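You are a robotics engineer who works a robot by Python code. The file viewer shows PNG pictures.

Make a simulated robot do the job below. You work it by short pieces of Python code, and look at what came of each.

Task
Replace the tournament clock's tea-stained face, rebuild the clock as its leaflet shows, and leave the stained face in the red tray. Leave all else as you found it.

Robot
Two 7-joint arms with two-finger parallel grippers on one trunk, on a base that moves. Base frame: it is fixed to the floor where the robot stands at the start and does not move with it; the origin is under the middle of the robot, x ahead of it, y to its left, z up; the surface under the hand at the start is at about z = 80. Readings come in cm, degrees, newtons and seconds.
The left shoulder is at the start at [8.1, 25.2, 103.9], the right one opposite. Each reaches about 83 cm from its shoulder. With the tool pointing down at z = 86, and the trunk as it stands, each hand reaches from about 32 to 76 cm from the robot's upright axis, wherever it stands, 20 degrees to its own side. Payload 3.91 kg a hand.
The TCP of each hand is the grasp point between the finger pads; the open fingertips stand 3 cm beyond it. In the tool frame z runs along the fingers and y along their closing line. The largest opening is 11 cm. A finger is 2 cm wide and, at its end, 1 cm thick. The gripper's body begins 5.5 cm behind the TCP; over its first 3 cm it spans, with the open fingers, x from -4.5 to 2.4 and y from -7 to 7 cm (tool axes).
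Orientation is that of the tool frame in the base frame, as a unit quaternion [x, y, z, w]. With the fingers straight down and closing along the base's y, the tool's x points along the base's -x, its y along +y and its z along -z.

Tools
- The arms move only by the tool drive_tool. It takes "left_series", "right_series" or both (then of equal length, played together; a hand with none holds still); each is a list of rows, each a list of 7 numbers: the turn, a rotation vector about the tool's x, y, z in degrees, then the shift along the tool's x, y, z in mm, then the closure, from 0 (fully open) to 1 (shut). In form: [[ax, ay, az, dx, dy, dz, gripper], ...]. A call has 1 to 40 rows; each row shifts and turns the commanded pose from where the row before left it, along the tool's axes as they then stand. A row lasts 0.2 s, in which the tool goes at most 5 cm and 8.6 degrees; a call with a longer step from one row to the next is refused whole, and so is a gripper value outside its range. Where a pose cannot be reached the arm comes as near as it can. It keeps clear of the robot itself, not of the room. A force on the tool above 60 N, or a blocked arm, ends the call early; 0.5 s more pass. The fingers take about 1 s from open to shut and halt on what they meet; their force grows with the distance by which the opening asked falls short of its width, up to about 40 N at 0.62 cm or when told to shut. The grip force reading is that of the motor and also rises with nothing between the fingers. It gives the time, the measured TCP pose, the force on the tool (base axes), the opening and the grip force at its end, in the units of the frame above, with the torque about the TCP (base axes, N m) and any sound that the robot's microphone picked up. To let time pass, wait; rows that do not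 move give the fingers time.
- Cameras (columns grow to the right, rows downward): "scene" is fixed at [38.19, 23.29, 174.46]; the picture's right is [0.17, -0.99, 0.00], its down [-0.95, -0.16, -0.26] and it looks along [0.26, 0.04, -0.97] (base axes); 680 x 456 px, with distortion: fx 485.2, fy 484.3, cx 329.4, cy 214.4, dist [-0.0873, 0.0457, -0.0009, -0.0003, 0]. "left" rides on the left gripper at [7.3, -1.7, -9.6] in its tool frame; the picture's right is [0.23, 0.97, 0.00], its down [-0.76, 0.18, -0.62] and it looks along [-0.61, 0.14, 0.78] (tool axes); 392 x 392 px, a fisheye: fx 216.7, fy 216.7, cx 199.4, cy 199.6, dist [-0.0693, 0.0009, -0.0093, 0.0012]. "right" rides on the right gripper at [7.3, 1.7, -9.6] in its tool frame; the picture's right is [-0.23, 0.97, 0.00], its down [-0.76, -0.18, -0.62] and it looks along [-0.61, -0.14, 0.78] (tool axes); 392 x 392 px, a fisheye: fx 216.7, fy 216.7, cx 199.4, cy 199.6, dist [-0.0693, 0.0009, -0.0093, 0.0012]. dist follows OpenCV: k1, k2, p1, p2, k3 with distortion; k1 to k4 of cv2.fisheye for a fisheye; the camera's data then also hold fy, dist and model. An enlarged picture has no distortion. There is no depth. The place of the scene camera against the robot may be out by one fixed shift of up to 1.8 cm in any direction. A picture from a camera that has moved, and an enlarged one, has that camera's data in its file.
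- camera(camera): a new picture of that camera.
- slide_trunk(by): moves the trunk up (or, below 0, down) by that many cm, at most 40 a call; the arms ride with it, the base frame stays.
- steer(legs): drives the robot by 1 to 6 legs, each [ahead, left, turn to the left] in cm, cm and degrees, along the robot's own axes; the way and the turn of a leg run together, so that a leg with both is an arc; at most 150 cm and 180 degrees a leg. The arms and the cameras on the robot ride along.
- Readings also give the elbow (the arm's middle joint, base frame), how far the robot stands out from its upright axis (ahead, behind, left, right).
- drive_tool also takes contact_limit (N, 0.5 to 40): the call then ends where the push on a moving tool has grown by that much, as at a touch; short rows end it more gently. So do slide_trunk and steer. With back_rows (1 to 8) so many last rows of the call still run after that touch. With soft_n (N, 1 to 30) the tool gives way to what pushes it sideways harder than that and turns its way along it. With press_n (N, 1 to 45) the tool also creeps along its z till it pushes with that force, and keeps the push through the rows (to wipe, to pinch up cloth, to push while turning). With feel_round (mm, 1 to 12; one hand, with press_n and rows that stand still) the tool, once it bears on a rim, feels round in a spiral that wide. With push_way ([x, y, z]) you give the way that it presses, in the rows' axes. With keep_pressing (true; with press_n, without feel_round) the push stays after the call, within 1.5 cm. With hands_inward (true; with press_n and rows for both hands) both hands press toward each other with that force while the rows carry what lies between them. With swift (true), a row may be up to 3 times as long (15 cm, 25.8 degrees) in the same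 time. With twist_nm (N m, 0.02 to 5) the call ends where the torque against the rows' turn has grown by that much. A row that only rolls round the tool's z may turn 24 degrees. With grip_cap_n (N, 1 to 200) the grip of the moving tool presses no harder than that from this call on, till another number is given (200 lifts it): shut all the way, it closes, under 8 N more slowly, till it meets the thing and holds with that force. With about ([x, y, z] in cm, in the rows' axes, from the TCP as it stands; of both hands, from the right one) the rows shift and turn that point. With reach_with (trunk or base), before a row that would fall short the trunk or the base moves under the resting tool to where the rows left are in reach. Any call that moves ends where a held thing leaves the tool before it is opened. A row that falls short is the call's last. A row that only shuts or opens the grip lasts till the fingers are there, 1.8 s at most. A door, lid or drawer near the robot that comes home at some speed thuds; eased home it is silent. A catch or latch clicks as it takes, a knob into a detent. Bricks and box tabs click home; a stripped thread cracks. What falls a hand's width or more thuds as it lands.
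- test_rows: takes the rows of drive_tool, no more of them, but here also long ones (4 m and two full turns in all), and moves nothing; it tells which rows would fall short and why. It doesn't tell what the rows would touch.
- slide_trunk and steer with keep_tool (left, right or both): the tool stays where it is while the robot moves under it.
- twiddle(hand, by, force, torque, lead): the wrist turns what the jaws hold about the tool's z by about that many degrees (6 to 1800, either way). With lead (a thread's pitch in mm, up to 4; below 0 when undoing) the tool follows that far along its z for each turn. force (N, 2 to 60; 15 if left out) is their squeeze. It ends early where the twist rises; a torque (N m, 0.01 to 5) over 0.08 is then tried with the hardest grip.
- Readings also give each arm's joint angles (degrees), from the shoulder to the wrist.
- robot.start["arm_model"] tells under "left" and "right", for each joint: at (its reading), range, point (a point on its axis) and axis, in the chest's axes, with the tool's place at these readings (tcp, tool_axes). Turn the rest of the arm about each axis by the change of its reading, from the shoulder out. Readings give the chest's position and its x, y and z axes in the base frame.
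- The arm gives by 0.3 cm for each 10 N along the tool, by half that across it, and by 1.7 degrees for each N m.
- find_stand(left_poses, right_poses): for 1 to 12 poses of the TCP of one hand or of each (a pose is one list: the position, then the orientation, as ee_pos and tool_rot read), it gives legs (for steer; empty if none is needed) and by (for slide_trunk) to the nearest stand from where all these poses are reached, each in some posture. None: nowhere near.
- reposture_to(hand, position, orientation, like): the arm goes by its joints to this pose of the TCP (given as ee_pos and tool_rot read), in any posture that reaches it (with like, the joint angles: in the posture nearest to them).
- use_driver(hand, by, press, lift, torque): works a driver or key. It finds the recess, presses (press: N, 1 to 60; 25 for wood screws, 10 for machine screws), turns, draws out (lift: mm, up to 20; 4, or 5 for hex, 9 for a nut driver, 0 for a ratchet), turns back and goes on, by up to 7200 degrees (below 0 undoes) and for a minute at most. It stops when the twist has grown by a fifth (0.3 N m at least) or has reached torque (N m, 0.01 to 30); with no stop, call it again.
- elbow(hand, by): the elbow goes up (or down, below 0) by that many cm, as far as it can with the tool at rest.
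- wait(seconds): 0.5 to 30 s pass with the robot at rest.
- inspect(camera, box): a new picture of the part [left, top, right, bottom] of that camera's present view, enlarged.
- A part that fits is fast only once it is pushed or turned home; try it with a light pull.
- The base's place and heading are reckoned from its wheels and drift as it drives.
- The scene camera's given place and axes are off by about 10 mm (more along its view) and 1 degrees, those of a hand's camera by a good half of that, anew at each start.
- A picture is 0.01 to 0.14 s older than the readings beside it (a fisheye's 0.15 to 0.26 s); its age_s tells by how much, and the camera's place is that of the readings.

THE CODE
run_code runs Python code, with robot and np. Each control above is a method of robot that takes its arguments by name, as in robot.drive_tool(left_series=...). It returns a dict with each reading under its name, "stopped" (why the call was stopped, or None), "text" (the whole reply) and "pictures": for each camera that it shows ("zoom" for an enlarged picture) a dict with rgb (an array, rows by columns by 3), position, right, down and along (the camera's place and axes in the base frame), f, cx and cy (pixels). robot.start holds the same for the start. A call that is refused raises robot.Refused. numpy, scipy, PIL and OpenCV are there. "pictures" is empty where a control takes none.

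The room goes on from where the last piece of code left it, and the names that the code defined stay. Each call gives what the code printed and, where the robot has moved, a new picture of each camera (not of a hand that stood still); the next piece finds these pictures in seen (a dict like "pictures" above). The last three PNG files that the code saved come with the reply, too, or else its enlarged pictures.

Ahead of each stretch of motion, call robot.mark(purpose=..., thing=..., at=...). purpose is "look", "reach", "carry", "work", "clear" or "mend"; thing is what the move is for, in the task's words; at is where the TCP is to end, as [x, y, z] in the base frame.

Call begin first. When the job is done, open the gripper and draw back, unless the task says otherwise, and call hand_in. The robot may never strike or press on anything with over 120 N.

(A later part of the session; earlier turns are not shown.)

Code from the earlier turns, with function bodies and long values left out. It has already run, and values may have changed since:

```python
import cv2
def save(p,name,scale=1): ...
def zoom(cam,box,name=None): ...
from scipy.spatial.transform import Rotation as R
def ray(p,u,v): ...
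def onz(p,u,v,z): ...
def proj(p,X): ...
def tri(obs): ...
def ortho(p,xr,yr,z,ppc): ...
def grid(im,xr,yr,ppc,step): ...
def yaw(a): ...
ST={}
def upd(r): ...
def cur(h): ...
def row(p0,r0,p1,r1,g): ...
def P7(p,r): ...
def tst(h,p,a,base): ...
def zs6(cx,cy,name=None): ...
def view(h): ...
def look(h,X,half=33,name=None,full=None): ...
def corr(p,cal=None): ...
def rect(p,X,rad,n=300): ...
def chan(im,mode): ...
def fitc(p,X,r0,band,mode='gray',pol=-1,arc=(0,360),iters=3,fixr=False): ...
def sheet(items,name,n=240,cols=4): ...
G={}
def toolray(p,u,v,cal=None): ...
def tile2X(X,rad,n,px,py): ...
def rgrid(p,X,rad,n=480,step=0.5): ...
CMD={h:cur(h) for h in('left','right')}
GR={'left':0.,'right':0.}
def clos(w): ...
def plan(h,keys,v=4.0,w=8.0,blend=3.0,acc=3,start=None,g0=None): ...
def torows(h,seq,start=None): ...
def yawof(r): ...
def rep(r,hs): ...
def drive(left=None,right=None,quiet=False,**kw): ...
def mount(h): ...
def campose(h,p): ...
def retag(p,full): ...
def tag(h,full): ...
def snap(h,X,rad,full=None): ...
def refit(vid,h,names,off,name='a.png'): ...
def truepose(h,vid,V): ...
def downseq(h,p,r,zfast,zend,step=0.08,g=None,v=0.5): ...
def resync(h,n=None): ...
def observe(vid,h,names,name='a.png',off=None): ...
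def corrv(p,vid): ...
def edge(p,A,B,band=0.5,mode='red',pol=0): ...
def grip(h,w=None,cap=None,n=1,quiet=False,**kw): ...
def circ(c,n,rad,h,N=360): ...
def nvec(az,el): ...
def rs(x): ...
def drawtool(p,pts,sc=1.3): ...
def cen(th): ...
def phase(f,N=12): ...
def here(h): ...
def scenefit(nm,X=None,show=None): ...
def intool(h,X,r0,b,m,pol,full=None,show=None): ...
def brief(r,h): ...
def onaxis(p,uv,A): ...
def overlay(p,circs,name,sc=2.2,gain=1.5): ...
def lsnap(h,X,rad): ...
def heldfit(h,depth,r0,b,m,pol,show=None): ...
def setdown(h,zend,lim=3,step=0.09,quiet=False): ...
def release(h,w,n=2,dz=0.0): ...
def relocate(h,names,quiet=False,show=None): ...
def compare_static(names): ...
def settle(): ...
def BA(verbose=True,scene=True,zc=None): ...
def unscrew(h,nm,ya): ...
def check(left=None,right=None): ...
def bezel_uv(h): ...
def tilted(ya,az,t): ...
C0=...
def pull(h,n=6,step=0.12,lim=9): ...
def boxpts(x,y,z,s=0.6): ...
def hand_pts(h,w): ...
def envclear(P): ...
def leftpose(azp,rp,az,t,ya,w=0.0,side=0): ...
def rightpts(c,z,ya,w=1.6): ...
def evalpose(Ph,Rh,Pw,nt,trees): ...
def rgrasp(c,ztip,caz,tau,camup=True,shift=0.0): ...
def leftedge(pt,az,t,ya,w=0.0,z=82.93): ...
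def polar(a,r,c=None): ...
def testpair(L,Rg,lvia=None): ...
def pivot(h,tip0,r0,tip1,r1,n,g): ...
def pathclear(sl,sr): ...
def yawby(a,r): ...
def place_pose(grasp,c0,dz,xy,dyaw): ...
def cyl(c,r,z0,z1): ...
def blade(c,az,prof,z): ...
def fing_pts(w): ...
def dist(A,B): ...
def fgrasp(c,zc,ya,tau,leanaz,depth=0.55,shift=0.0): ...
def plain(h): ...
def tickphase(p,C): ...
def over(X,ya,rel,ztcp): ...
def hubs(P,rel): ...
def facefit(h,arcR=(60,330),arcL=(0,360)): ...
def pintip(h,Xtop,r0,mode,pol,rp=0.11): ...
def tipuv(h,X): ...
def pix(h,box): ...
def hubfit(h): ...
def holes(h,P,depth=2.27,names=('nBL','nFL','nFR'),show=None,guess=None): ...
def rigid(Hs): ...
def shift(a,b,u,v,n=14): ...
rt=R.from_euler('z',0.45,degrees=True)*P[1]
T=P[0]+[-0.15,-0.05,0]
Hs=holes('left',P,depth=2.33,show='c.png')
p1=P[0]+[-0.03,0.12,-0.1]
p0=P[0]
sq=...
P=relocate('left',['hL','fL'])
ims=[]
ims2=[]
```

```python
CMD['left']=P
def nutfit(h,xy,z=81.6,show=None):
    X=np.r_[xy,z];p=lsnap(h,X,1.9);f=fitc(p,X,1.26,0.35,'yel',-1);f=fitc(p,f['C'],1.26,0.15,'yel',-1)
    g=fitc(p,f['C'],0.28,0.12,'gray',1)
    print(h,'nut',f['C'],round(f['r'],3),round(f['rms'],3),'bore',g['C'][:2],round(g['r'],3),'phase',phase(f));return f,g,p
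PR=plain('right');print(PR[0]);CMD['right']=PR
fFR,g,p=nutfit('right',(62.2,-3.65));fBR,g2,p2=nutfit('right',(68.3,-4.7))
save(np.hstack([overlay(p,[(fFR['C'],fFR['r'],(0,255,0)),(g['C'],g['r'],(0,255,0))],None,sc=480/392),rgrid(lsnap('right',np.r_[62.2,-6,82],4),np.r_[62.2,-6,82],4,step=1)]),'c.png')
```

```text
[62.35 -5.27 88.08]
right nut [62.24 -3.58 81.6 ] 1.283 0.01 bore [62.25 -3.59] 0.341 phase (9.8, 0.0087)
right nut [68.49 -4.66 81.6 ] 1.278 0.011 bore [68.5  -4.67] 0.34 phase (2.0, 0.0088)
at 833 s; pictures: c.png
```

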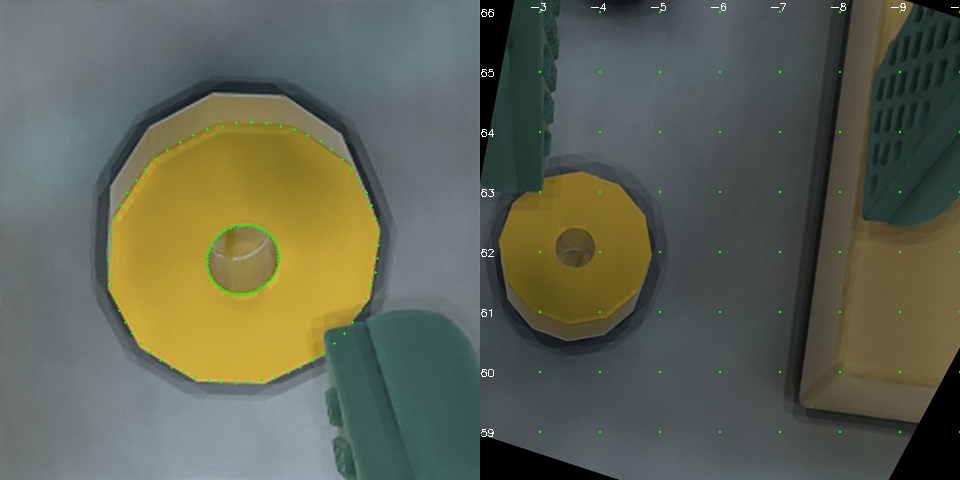

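```python
robot.mark(purpose='clear',thing='case',at=[60,24.4,89.5])
release('left',4.0)
robot.mark(purpose='reach',thing='thumb nuts',at=[73.0,29.5,83.45])
p0=CMD['left'][0]
sl=plan('left',[(np.r_[p0[:2],90.2],yaw(174.4),None),(np.array([73.0,29.5,89.8]),yaw(174.4),None),(np.array([73.0,29.5,83.45]),yaw(174.4),clos(3.8))],v=2.8,blend=[1.6,3.0])
sr=plan('right',[(np.array([62.24,-3.58,86.3]),yaw(-5.4),clos(3.8)),(np.array([62.24,-3.58,83.45]),yaw(-5.4),clos(3.8))],v=0.8,blend=1.2,acc=2)
print(len(sl),len(sr))
if check(left=sl,right=sr):
    r=drive(left=sl,right=sr);settle()
    NF={}
    ims=[]
    for h,xy in(('left',(73.0,29.5)),('right',(62.24,-3.58))):
        P=plain(h);CMD[h]=P;f,g,p=nutfit(h,xy);NF[h]=f;print(h,P[0],yawof(P[1]),'rel',P[1].inv().apply(f['C']-P[0]))
        ims.append(overlay(p,[(f['C'],f['r'],(0,255,0)),(g['C'],g['r'],(0,255,0))],None,sc=480/392))
    save(np.hstack(ims),'c.png')
```

```text
12 9
test: every row is in reach
left pos [73.05 29.55 83.43] yaw/tilt [174.73   0.34   0.02] meas-cmd [ 0.05  0.05 -0.02] [0.02 0.34 0.33] F [-0.2, 0.5, -0.3] T [-0.01, 0.02, -0.01] w 3.86 gf 0.1 elb [50.15, 49.8, 101.07]
right pos [62.01 -3.53 83.51] yaw/tilt [-5.39  0.23 -0.1 ] meas-cmd [-0.23  0.05  0.06] [-0.1   0.23  0.01] F [-0.8, -0.3, -0.3] T [-0.01, 0.0, 0.01] w 3.84 gf 0.0 elb [56.78, -32.98, 108.94]
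t 836.5 stopped: None out [65.6, 31.5, 55.1, 41.5] ["left joints allow a turn about the tool's z of: [210.0, -130.0]", "right joints allow a turn about the tool's z of: [290.0, -80.0]"]
left nut [73.03 29.57 81.6 ] 1.279 0.01 bore [73.   29.56] 0.34 phase (17.1, 0.0095)
left [72.96 29.54 83.41] [174.68   0.39   0.04] rel [ 0.07 -0.03  1.81]
right nut [62.18 -3.67 81.6 ] 1.296 0.01 bore [62.2  -3.68] 0.343 phase (9.6, 0.0083)
right [62.1  -3.57 83.55] [-5.36  0.2   0.01] rel [-0.1  -0.1   1.95]
at 837 s; pictures: scene, right, left, c.png
```

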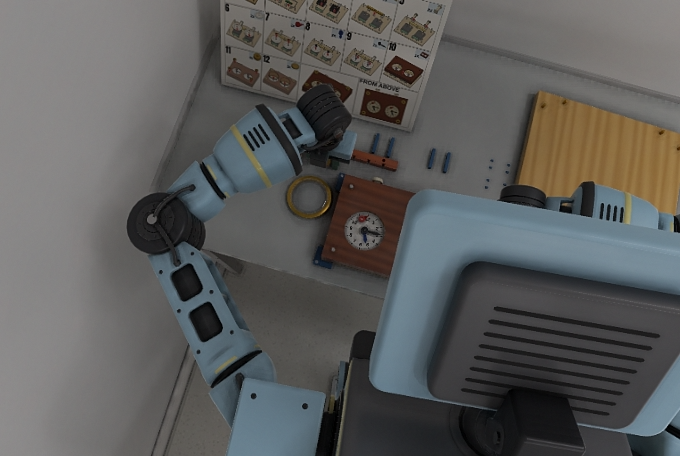

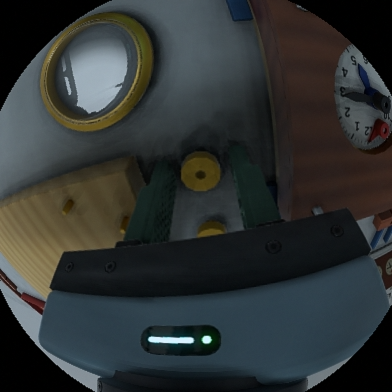

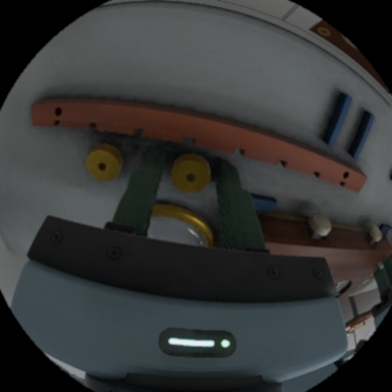

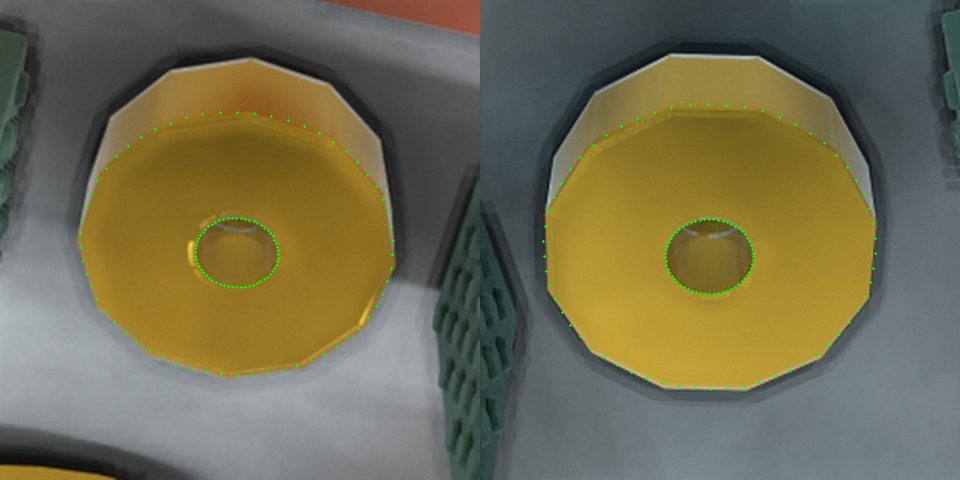

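```python
sl=[(CMD['left'][0]+[0.04,0.02,0],CMD['left'][1],1.0)];sr=[(CMD['right'][0]+[0.02,-0.07,0],CMD['right'][1],1.0)]
r=drive(left=sl,right=sr,grip_cap_n=25)
robot.mark(purpose='carry',thing='thumb nuts',at=[67.55,23.24,87.9])
def nutpath(h,nm,ya,z=89.0,v=2.2):
    p0=CMD[h][0];T=np.r_[G[nm][:2],z]
    return plan(h,[(np.r_[p0[:2],90.6],None,None),(T+[0,0,1.4],yaw(ya),None),(T,yaw(ya),None)],v=v,blend=[2.5,1.5])
sl=nutpath('left','nBL',174.4);sr=nutpath('right','nFR',-5.6)
print(len(sl),len(sr),pathclear(sl,sr).min())
if 2.3<ST['left_gripper_width']<2.65 and 2.3<ST['right_gripper_width']<2.65 and check(left=sl,right=sr):
    r=drive(left=sl,right=sr);settle()
    save(np.hstack([view('left')['rgb'],view('right')['rgb']]),'b.png',2)
```

```text
left pos [73.07 29.51 83.46] yaw/tilt [174.73   0.34   0.02] meas-cmd [ 0.07 -0.05  0.05] [-0.03 -0.05  0.05] F [-0.8, 0.2, 0.2] T [0.01, -0.01, 0.02] w 2.35 gf 23.1 elb [50.15, 49.8, 101.07]
right pos [62.06 -3.63 83.4 ] yaw/tilt [-5.39  0.23 -0.1 ] meas-cmd [-0.06  0.01 -0.15] [-0.11  0.03 -0.03] F [-0.3, -0.8, 0.6] T [-0.05, 0.0, -0.02] w 2.5 gf 23.6 elb [57.04, -33.39, 109.44]
t 838.2 stopped: None out [65.7, 31.5, 55.1, 41.7] ["left joints allow a turn about the tool's z of: [210.0, -130.0]", "right joints allow a turn about the tool's z of: [280.0, -80.0]"]
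11 12 7.1
test: every row is in reach
left pos [67.46 23.22 88.93] yaw/tilt [174.73   0.34   0.02] meas-cmd [-0.09 -0.02 -0.07] [0.02 0.34 0.33] F [0.4, 0.2, -0.5] T [-0.01, 0.0, -0.03] w 2.35 gf 22.9 elb [51.25, 48.6, 102.9]
right pos [52.88  4.55 88.92] yaw/tilt [-5.39  0.23  0.01] meas-cmd [ 0.04 -0.11 -0.08] [0.01 0.23 0.21] F [0.3, -0.2, 0.5] T [0.02, -0.04, 0.0] w 2.5 gf 23.0 elb [57.38, -25.24, 114.02]
t 841.0 stopped: None out [60.1, 31.6, 53.9, 33.7] ["left joints allow a turn about the tool's z of: [230.0, -110.0]", "right joints allow a turn about the tool's z of: [250.0, -100.0]"]
at 841 s; pictures: scene, right, left, b.png
```

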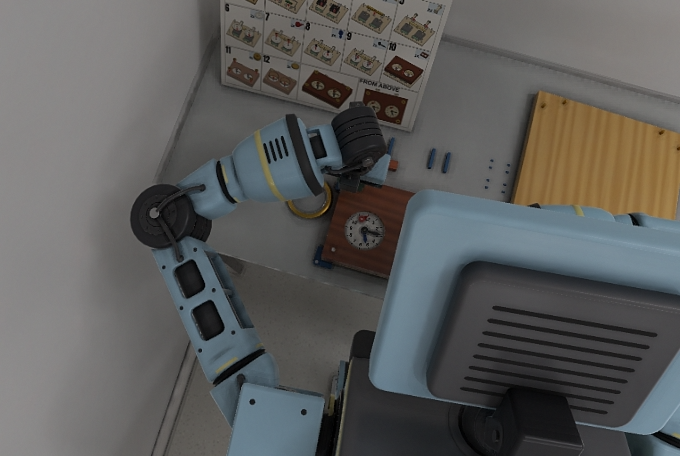

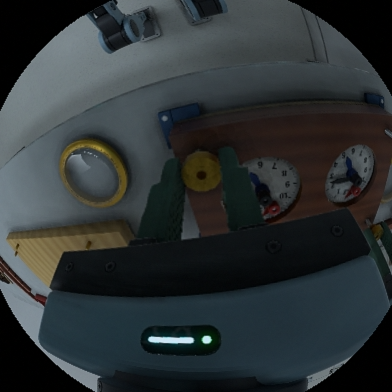

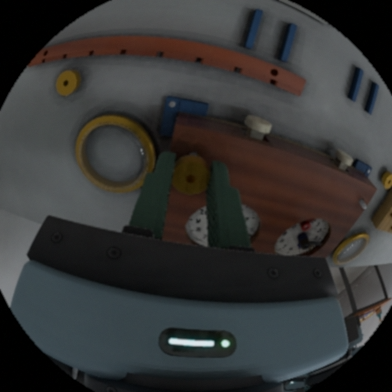

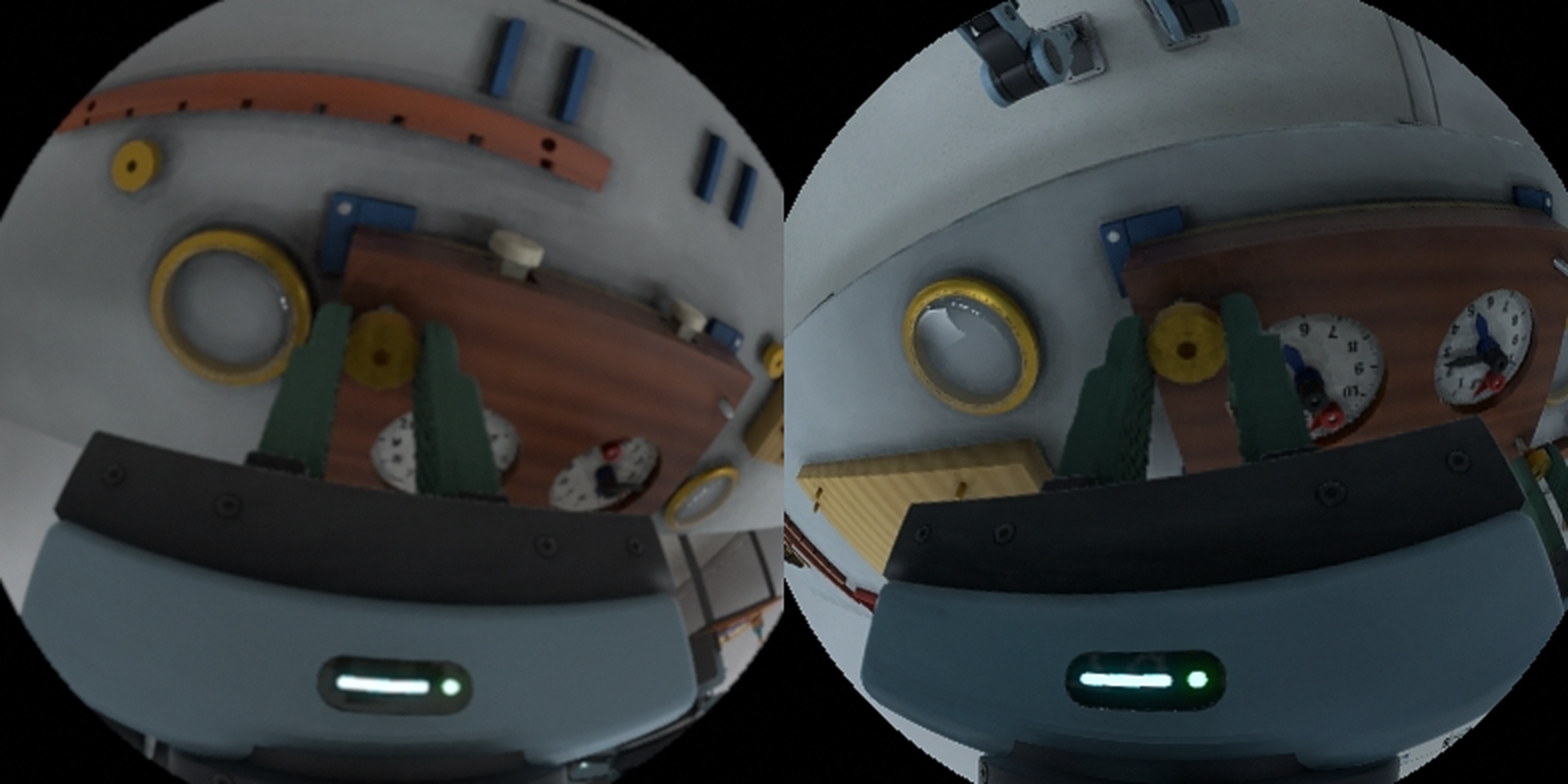

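```python
PL=relocate('left',['hR','fR'],show='a.png')
X=np.r_[G['hL'][:2],82.93]
rl=heldfit('left',1.83,1.279,0.15,'yel',-1);print(rl)
PR=relocate('right',['hL','fL','hR','fR']);rr=heldfit('right',1.83,1.279,0.15,'yel',-1);print(rr)
print('left nut',hubs(PL,rl[1]+[0,0,1.5]),G['nBL'],'right nut',hubs(PR,rr[1]+[0,0,1.5]),G['nFR'])
ims=[]
p=lsnap('right',np.r_[G['nBL'][:2],85.5],2.2);ims.append(overlay(p,[(np.r_[G['nBL'][:2],85.05],0.2,(0,255,0)),(hubs(PL,rl[1]),1.28,(255,0,0))],None,sc=500/392,gain=2))
p=lsnap('left',np.r_[G['nBR'][:2],84.8],1.2);ims.append(overlay(p,[(np.r_[G['nBR'][:2],85.05],0.2,(0,255,0))],None,sc=500/392,gain=2))
p=lsnap('left',np.r_[G['nBL'][:2],85.5],2.2);ims.append(overlay(p,[(np.r_[G['nBL'][:2],83.95],0.38,(0,255,0))],None,sc=500/392,gain=2))
save(np.hstack(ims),'c.png')
```

```text
reloc left [67.49 23.3  88.87] [174.53   0.12   0.14] corr [ 0.02 -0.01 -0.12 -0.04  0.2  -0.01] res 0.2 [('hR', 0.61), ('fR', 0.6)]
(array([-0.03, -0.01,  1.83]), array([-0.04, -0.01,  1.84]), np.float64(1.278))
reloc right [52.89  4.86 88.83] [-5.66  0.3  -0.11] corr [-0.08  0.03 -0.24 -0.07  0.12 -0.13] res 0.5 [('hL', 0.62), ('fL', 0.61), ('hR', 0.61), ('fR', 0.6)]
(array([-0.05, -0.02,  1.83]), array([ 0.01, -0.01,  1.72]), np.float64(1.291))
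left nut [67.45 23.32 85.53] [67.55 23.24 85.57] right nut [52.86  4.85 85.61] [52.84  4.66 85.59]
at 841 s; pictures: a.png, c.png
```

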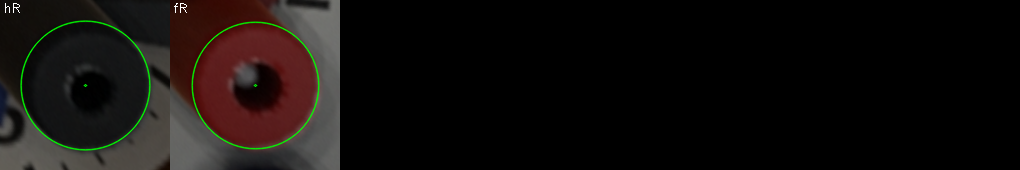

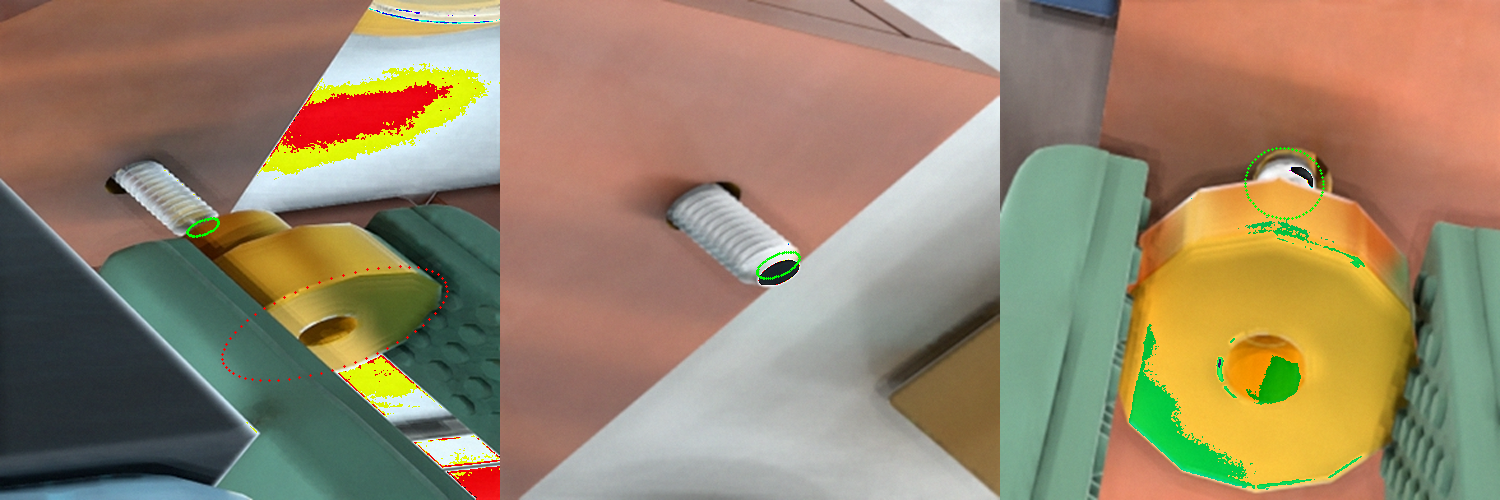

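```python
p=lsnap('right',np.r_[G['nFR'][:2],85.0],1.6);A=overlay(p,[(np.r_[G['nFR'][:2],83.95],0.3,(0,255,0))],None,sc=500/392,gain=1.2)
save(A,'c.png')
```

```text
at 841 s; pictures: c.png
```

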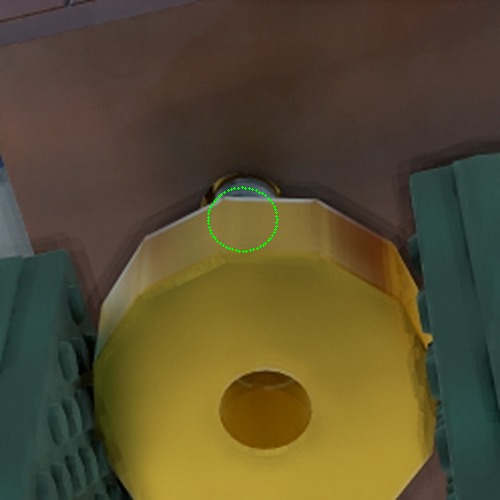

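```python
CMD['left']=PL;CMD['right']=PR
def down(P,dxy,ya,zend,n):
    p1=P[0]+[dxy[0],dxy[1],-0.1];return [(p1,yaw(ya),1.0)]+[(np.r_[p1[:2],z],yaw(ya),1.0) for z in np.linspace(p1[2],zend,n+1)[1:]]
sl=down(PL,(0.07,-0.06),174.4,87.65,11);sr=down(PR,(-0.01,-0.15),-5.6,87.6,11)
r=drive(left=sl,right=sr,contact_limit=4);settle();print(ST['left_mean force'],ST['right_mean force'])
PL=relocate('left',['hR','fR']);PR=relocate('right',['hL','fL','hR','fR'])
rl=heldfit('left',1.83,1.279,0.15,'yel',-1);rr=heldfit('right',1.75,1.279,0.15,'yel',-1);print(rl,rr)
ims=[lsnap('left',PL[0]-[0,0,1.9],1.8)['rgb'],lsnap('right',PR[0]-[0,0,1.9],1.8)['rgb'],lsnap('right',np.r_[G['nBL'][:2],85.2],2.2)['rgb']]
save(np.hstack(ims),'c.png',1.3)
```

```text
left pos [67.66 23.03 87.91] yaw/tilt [174.61   0.    -0.  ] meas-cmd [ 0.1  -0.21  0.26] [-0.   -0.    0.21] F [-1.7, -1.4, -3.3] T [0.0, 0.03, -0.02] w 2.35 gf 23.1 elb [51.03, 48.68, 102.69]
right pos [52.93  4.56 87.85] yaw/tilt [-5.96 -0.23  0.1 ] meas-cmd [ 0.05 -0.15  0.25] [ 0.1  -0.23 -0.36] F [-0.4, 1.5, -2.6] T [0.06, -0.06, -0.02] w 2.5 gf 22.9 elb [57.47, -24.9, 113.55]
t 844.3 stopped: stopped in row 12 (right hand): the force on the tool changed by as much as was asked; the commanded pose now lies on the row's line, as far along as the tool got out [60.1, 31.5, 53.9, 33.8] ["left joints allow a turn about the tool's z of: [230.0, -110.0]", "right joints allow a turn about the tool's z of: [250.0, -100.0]", "stopped in row 12 (right hand): the force on the tool changed by as much as was asked; the commanded pose now lies on the row's line, as far along as the tool got"]
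[-0.33, -0.57, -1.06] [-0.29, 0.92, -2.35]
reloc left [67.57 23.22 87.87] [174.4    0.05   0.01] corr [ 0.01 -0.01 -0.17  0.09  0.07  0.04] res 0.2 [('hR', 0.61), ('fR', 0.6)]
reloc right [52.83  4.7  87.65] [-6.12 -0.3  -0.04] corr [-0.13  0.01 -0.24 -0.08  0.36 -0.26] res 1.8 [('hL', 0.58), ('fL', 0.61), ('hR', 0.58), ('fR', 0.61)]
(array([-0.03, -0.  ,  1.83]), array([-0.03, -0.01,  1.82]), np.float64(1.28)) (array([-0.01, -0.01,  1.75]), array([ 0.  , -0.  ,  1.73]), np.float64(1.281))
at 845 s; pictures: scene, right, left, c.png
```

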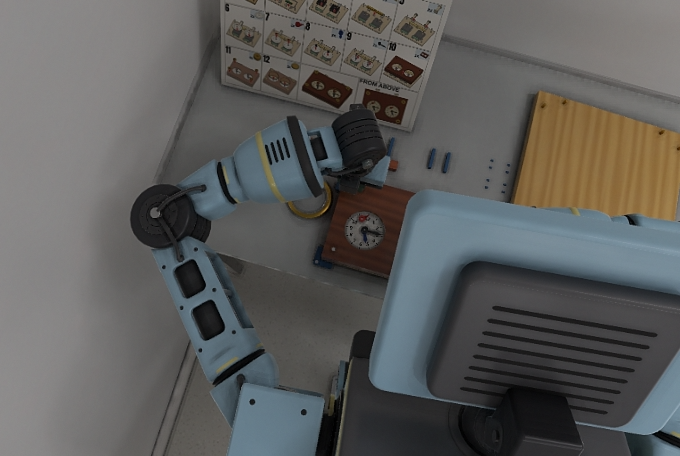

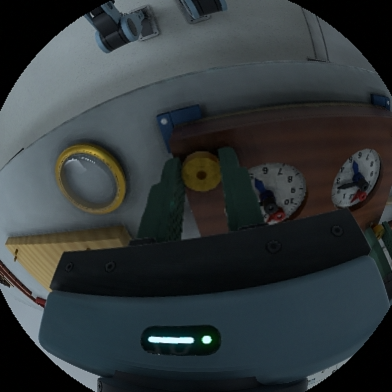

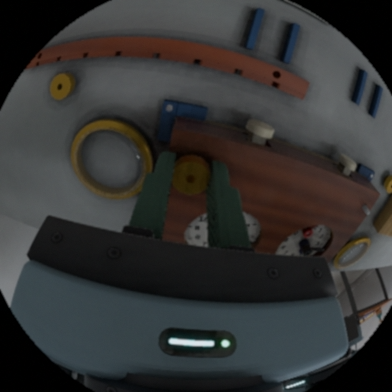

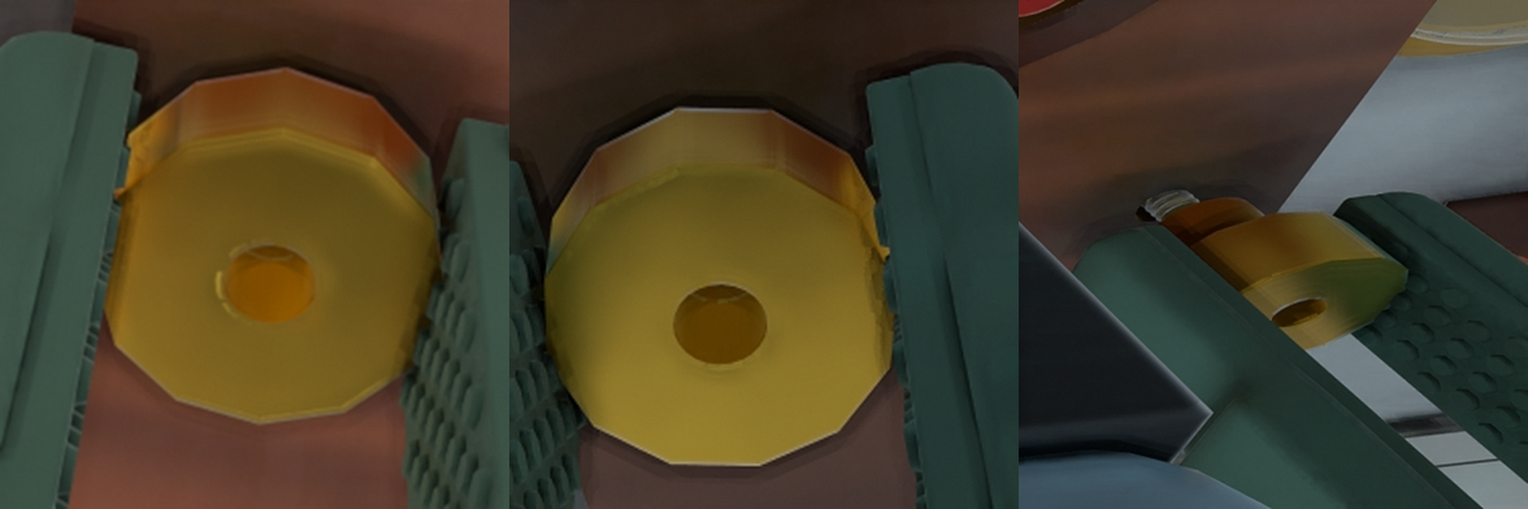

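```python
robot.mark(purpose='work',thing='back left thumb nut',at=[67.55,23.24,87.4])
for i in range(3):
    r=upd(robot.twiddle(hand='left',by=1800,force=20,lead=1.0));brief(r,'left')
    print(r['text'][:260].replace('\n',' | '));print(r['text'][-420:].replace('\n',' | '))
    if r['stopped']: break
settle()
save(np.hstack([view('left')['rgb'],view('right')['rgb']]),'b.png',2)
```

```text
left [67.5  23.16 87.54] [-36.     0.57  -0.66] F [-1.0, -0.1, 0.5] T [0.01, 0.02, 0.0] w 3.75 gf 0.1 elb [51.27, 48.01, 97.17] t 910.5 None
['fingers rolled: 1290.0', 'strokes: 8']
time: 910.5 | left_ee_pos: [67.5, 23.16, 87.54] | left_tool_rot: [0.309, 0.951, -0.007, -0.003] | left_ft_force: [-1.0, -0.1, 0.5] | left_mean force: [0.01, 0.0, -0.24] | left_torque: [0.01, 0.02, 0.0] | left_gripper_width: 3.75 | left_grip_force: 0.1 | left_joint angles: [10
_width: 2.5 | right_grip_force: 23.5 | right_joint angles: [141.0, 8.6, -99.6, 116.3, -77.6, 76.4, -69.4] | right_elbow: [57.63, -25.17, 113.4] | trunk travel left (down, up): [-30.1, 21.4] | robot x, y, heading: [17.29, 2.17, -0.2] | stands out: [55.2, 31.6, 53.4, 33.9] | chest position: [24.09, 1.96, 105.03] | chest axes: [[0.8332, -0.0026, -0.553], [0.003, 1.0, -0.0002], [0.553, -0.0015, 0.8332]] | fingers rolled: 1290.0 | strokes: 8
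left [67.52 23.03 87.34] [-173.      1.23   -0.53] F [0.5, -0.2, 0.2] T [-0.02, 0.0, 0.04] w 3.72 gf 0.0 elb [51.28, 46.09, 93.72] t 948.4 it turns too hard, or the strokes slip, at about 0.53 N m
['fingers rolled: 257.0', 'strokes: 5', 'stopped: it turns too hard, or the strokes slip, at about 0.53 N m']
time: 948.4 | left_ee_pos: [67.52, 23.03, 87.34] | left_tool_rot: [0.998, 0.061, -0.011, 0.004] | left_ft_force: [0.5, -0.2, 0.2] | left_mean force: [0.13, 0.03, -0.12] | left_torque: [-0.02, 0.0, 0.04] | left_gripper_width: 3.72 | left_grip_force: 0.0 | left_joint angles: [9
, -99.6, 116.3, -77.6, 76.4, -69.4] | right_elbow: [57.63, -25.17, 113.4] | trunk travel left (down, up): [-30.1, 21.4] | robot x, y, heading: [17.29, 2.17, -0.2] | stands out: [60.0, 31.5, 52.0, 33.9] | chest position: [24.09, 1.96, 105.03] | chest axes: [[0.8332, -0.0026, -0.553], [0.003, 1.0, -0.0001], [0.553, -0.0015, 0.8332]] | fingers rolled: 257.0 | strokes: 5 | stopped: it turns too hard, or the strokes slip, at about 0.53 N m
at 949 s; pictures: scene, left, b.png
```

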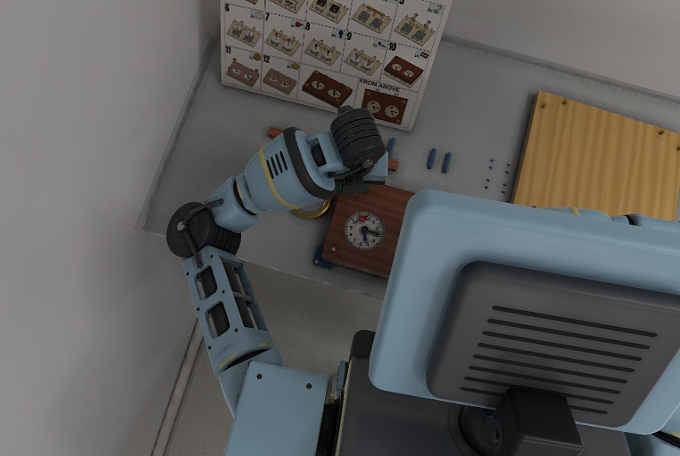

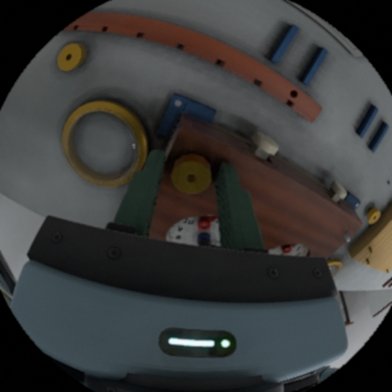

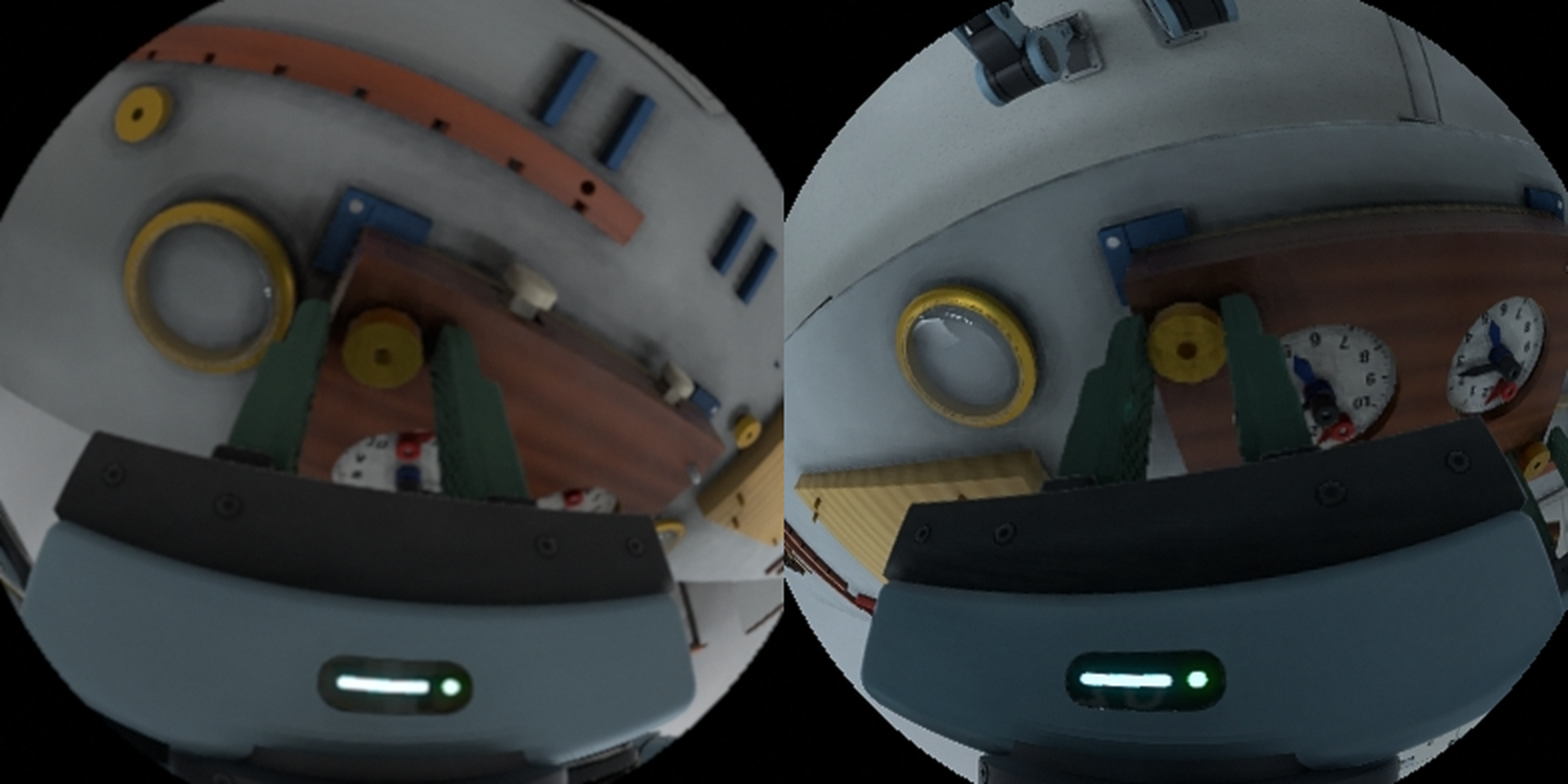

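```python
PL=plain('left');f,g,p=nutfit('left',G['nBL'][:2],85.57);print('TCP',PL[0])
robot.mark(purpose='work',thing='front right thumb nut',at=[52.84,4.66,87.35])
def tighten(h):
    tot=0
    for i in range(3):
        r=upd(robot.twiddle(hand=h,by=1800,force=20,lead=1.0));brief(r,h)
        if 'heard' in r['text']: print('HEARD',r['text'][r['text'].index('heard'):][:80])
        if r['stopped']: break
    settle();return r
r=tighten('right')
PR=plain('right');f,g,p=nutfit('right',G['nFR'][:2],85.57);print('TCP',PR[0],yawof(PR[1]))
save(np.hstack([view('left')['rgb'],view('right')['rgb']]),'b.png',2)
```

```text
left nut [67.5  23.01 85.57] 1.28 0.012 bore [67.45 22.99] 0.36 phase (28.2, 0.0077)
TCP [67.46 23.02 87.3 ]
right [52.82  4.68 87.5 ] [123.8    0.42  -0.3 ] F [0.1, 0.0, 0.3] T [0.03, -0.04, 0.03] w 3.88 gf 0.1 elb [58.68, -24.68, 99.81] t 1015.2 None
['fingers rolled: 1310.0', 'strokes: 8']
right [52.82  4.62 87.44] [-76.44   0.14  -0.18] F [0.7, 1.1, -0.7] T [-0.05, -0.01, -0.01] w 3.88 gf 0.1 elb [58.68, -24.68, 99.81] t 1052.2 it turns too hard, or the strokes slip, at about 0.44 N m
['fingers rolled: 261.0', 'strokes: 5', 'stopped: it turns too hard, or the strokes slip, at about 0.44 N m']
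right nut [52.74  4.5  85.57] 1.28 0.01 bore [52.74  4.47] 0.341 phase (6.7, 0.0091)
TCP [52.76  4.52 87.42] [-76.23   0.3   -0.13]
at 1053 s; pictures: scene, right, b.png
```

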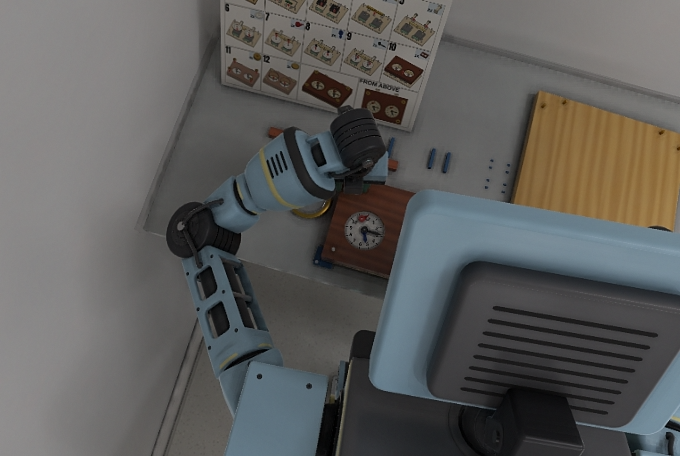

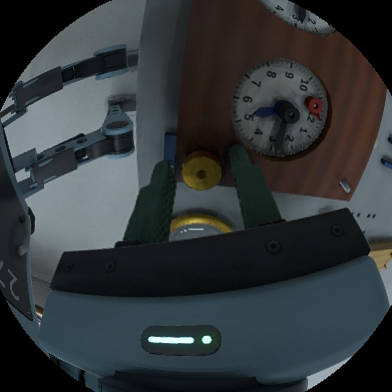

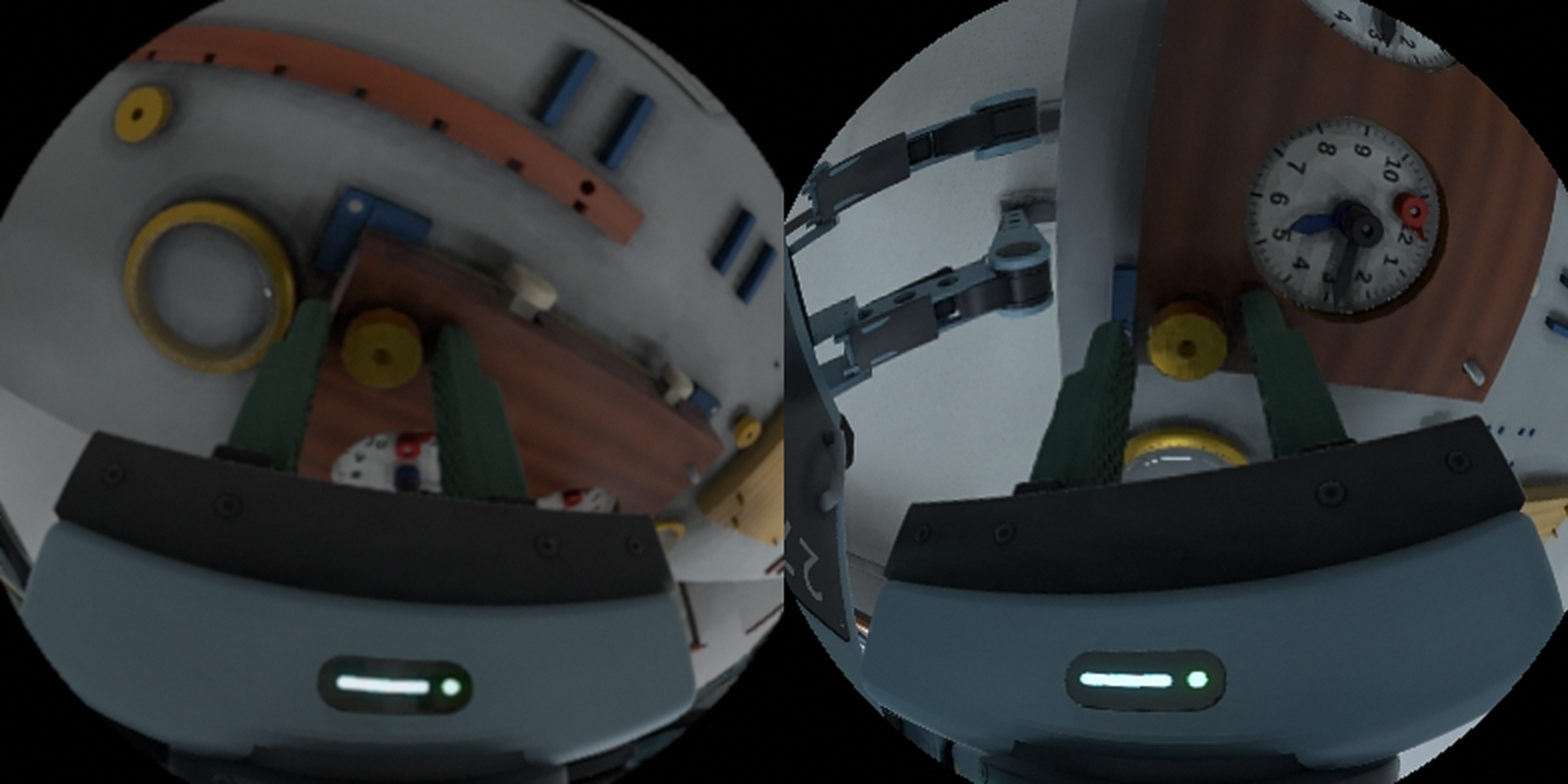

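```python
CMD['left']=PL;CMD['right']=PR;GR['left']=clos(3.75);GR['right']=clos(3.85)
fL_,g,p=nutfit('left',(73.2,35.7))
def yawfor(ph,near):
    c=ph+15-90;return c+30*round((near-c)/30)
yl=yawfor(phase(fL_)[0],178);yr=-13.0;print(yl)
robot.mark(purpose='reach',thing='thumb nuts',at=[73.2,35.7,83.45])
TL=np.r_[0.5*(fL_['C'][:2]+[73.2,35.7]),83.45];TR=np.array([68.45,-4.7,83.45])
sl=plan('left',[(np.r_[PL[0][:2],90.8],None,None),(np.r_[TL[:2],90.0],yaw(yl),None),(TL,yaw(yl),None)],v=2.6,blend=[1.6,3.0])
sr=plan('right',[(np.r_[PR[0][:2],90.8],None,None),(np.r_[TR[:2],90.0],yaw(yr),None),(TR,yaw(yr),None)],v=2.8,blend=[1.6,3.0])
print(len(sl),len(sr),pathclear(sl,sr).min())
if check(left=sl,right=sr):
    r=drive(left=sl,right=sr);settle()
    ims=[]
    for h,xy in(('left',TL[:2]),('right',TR[:2])):
        P=plain(h);CMD[h]=P;f,g,p=nutfit(h,xy);o=p['position'];Cs=o+(f['C']-o)*1.279/f['r'];NF[h]=Cs;print(h,P[0],yawof(P[1]),'rel',P[1].inv().apply(Cs-P[0]))
        ims.append(overlay(p,[(f['C'],f['r'],(0,255,0)),(g['C'],g['r'],(0,255,0))],None,sc=480/392))
    save(np.hstack(ims),'c.png')
```

```text
left nut [73.27 35.55 81.6 ] 1.281 0.011 bore [73.27 35.56] 0.326 phase (18.4, 0.0086)
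183.4
12 14 8.4
test: every row is in reach
left pos [73.23 35.63 83.43] yaw/tilt [-176.45    0.24    0.22] meas-cmd [-0.    0.01 -0.02] [0.22 0.24 0.15] F [0.1, 0.0, 0.6] T [-0.04, 0.01, 0.01] w 3.72 gf 0.0 elb [47.46, 52.42, 99.37]
right pos [68.43 -4.68 83.54] yaw/tilt [-12.97   0.11   0.01] meas-cmd [-0.02  0.02  0.09] [0.01 0.11 0.03] F [-0.6, 0.5, 0.2] T [0.0, -0.01, -0.03] w 3.88 gf 0.0 elb [57.09, -33.5, 100.75]
t 1055.9 stopped: None out [65.6, 31.6, 57.6, 41.6] ["left joints allow a turn about the tool's z of: [210.0, -130.0]", "right joints allow a turn about the tool's z of: [270.0, -80.0]"]
left nut [73.26 35.61 81.6 ] 1.287 0.01 bore [73.23 35.61] 0.342 phase (18.6, 0.0085)
left [73.27 35.73 83.51] [-176.58    0.24    0.17] rel [0.04 0.11 1.84]
right nut [68.34 -4.75 81.6 ] 1.29 0.01 bore [68.36 -4.76] 0.342 phase (1.7, 0.0085)
right [68.47 -4.71 83.61] [-12.92   0.1    0.07] rel [ 0.17 -0.05  1.91]
at 1056 s; pictures: scene, right, left, c.png
```

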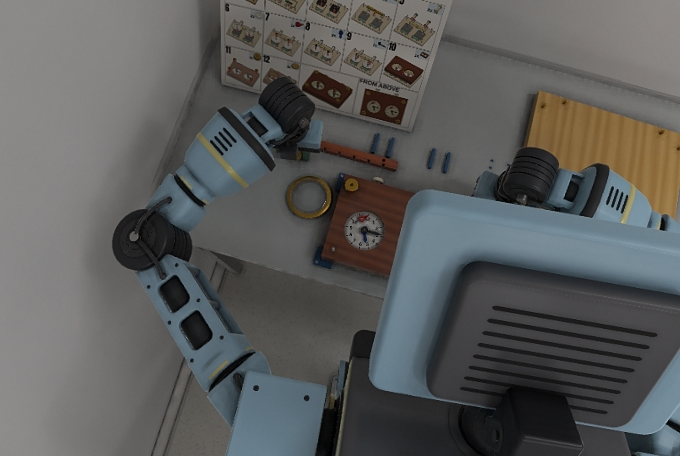

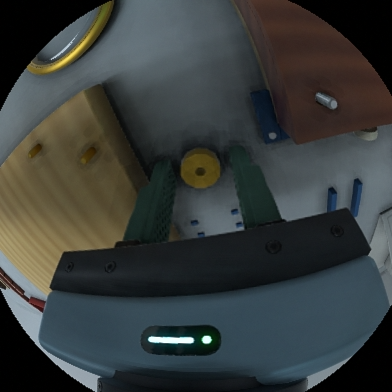

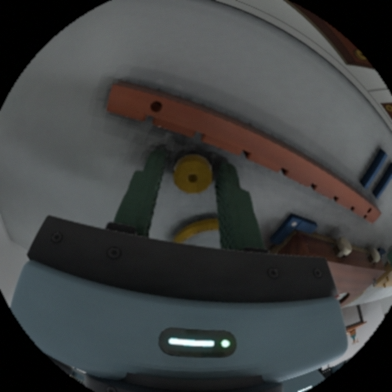

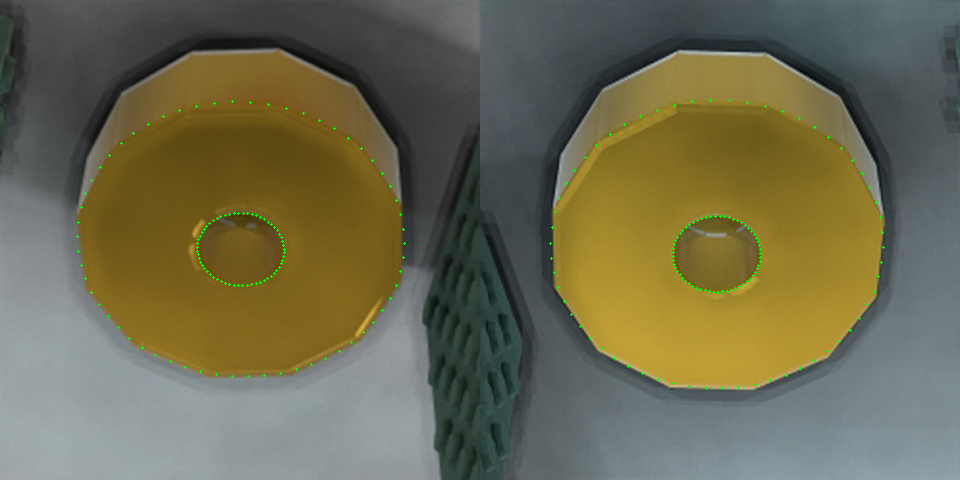

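```python
sl=[(CMD['left'][0]+CMD['left'][1].apply([0.02,0.08,0]),CMD['left'][1],1.0)];sr=[(CMD['right'][0]+CMD['right'][1].apply([0.13,-0.04,0.05]),CMD['right'][1],1.0)]
r=drive(left=sl,right=sr,grip_cap_n=25)
robot.mark(purpose='carry',thing='thumb nuts',at=[54.74,24.46,87.9])
YL2,YR2=183.4,-13.0
sl=nutpath('left','nFL',YL2,z=89.2,v=3.0);sr=nutpath('right','nBR',YR2,z=89.2)
print(len(sl),len(sr),pathclear(sl,sr).min())
if 2.3<ST['left_gripper_width']<2.65 and 2.3<ST['right_gripper_width']<2.65 and check(left=sl,right=sr):
    r=drive(left=sl,right=sr);settle()
    PL=relocate('left',['hL','fL','hR','fR'],show='a.png');rl=heldfit('left',1.83,1.279,0.15,'yel',-1);print(rl)
    PR=plain('right');rr=heldfit('right',1.83,1.279,0.15,'yel',-1);print(rr)
    save(np.hstack([view('left')['rgb'],view('right')['rgb']]),'b.png',2)
```

```text
left pos [73.31 35.56 83.52] yaw/tilt [-176.45    0.24    0.22] meas-cmd [ 0.01 -0.09  0.01] [ 0.05 -0.01  0.13] F [-0.4, 0.0, 0.2] T [0.03, 0.03, 0.04] w 2.39 gf 23.6 elb [47.74, 52.0, 99.01]
right pos [68.39 -4.6  83.45] yaw/tilt [-12.97   0.11   0.01] meas-cmd [ 0.06  0.12 -0.11] [-0.05  0.01 -0.05] F [0.2, 0.2, 0.7] T [-0.02, -0.04, 0.0] w 2.39 gf 22.5 elb [57.2, -33.22, 100.78]
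t 1057.5 stopped: None out [65.7, 31.6, 57.6, 41.6] ["left joints allow a turn about the tool's z of: [210.0, -130.0]", "right joints allow a turn about the tool's z of: [270.0, -80.0]"]
13 11 8.7
test: every row is in reach
left pos [54.73 24.28 89.11] yaw/tilt [-176.56   -0.24   -0.22] meas-cmd [-0.01 -0.18 -0.09] [-0.22 -0.24  0.04] F [-0.2, 0.3, -0.6] T [0.0, 0.01, -0.03] w 2.42 gf 23.5 elb [46.33, 53.37, 100.9]
right pos [65.71  3.46 89.22] yaw/tilt [-13.33  -0.11  -0.01] meas-cmd [0.08 0.03 0.02] [-0.01 -0.11 -0.33] F [-0.6, -0.7, -0.6] T [0.0, -0.03, -0.02] w 2.39 gf 21.9 elb [58.9, -26.25, 104.0]
t 1060.4 stopped: None out [52.8, 31.5, 58.4, 34.1] ["left joints allow a turn about the tool's z of: [250.0, -90.0]", "right joints allow a turn about the tool's z of: [250.0, -80.0]"]
reloc left [54.68 24.44 89.07] [-176.61   -0.07   -0.07] corr [ 0.03 -0.   -0.02  0.    0.04 -0.01] res 0.7 [('hL', 0.61), ('fL', 0.6), ('hR', 0.6), ('fR', 0.6)]
(array([ 0.03, -0.  ,  1.83]), array([-0.01,  0.  ,  1.89]), np.float64(1.272))
(array([-0.02, -0.01,  1.83]), array([-0.03, -0.02,  1.85]), np.float64(1.277))
at 1061 s; pictures: scene, right, left, a.png, b.png
```

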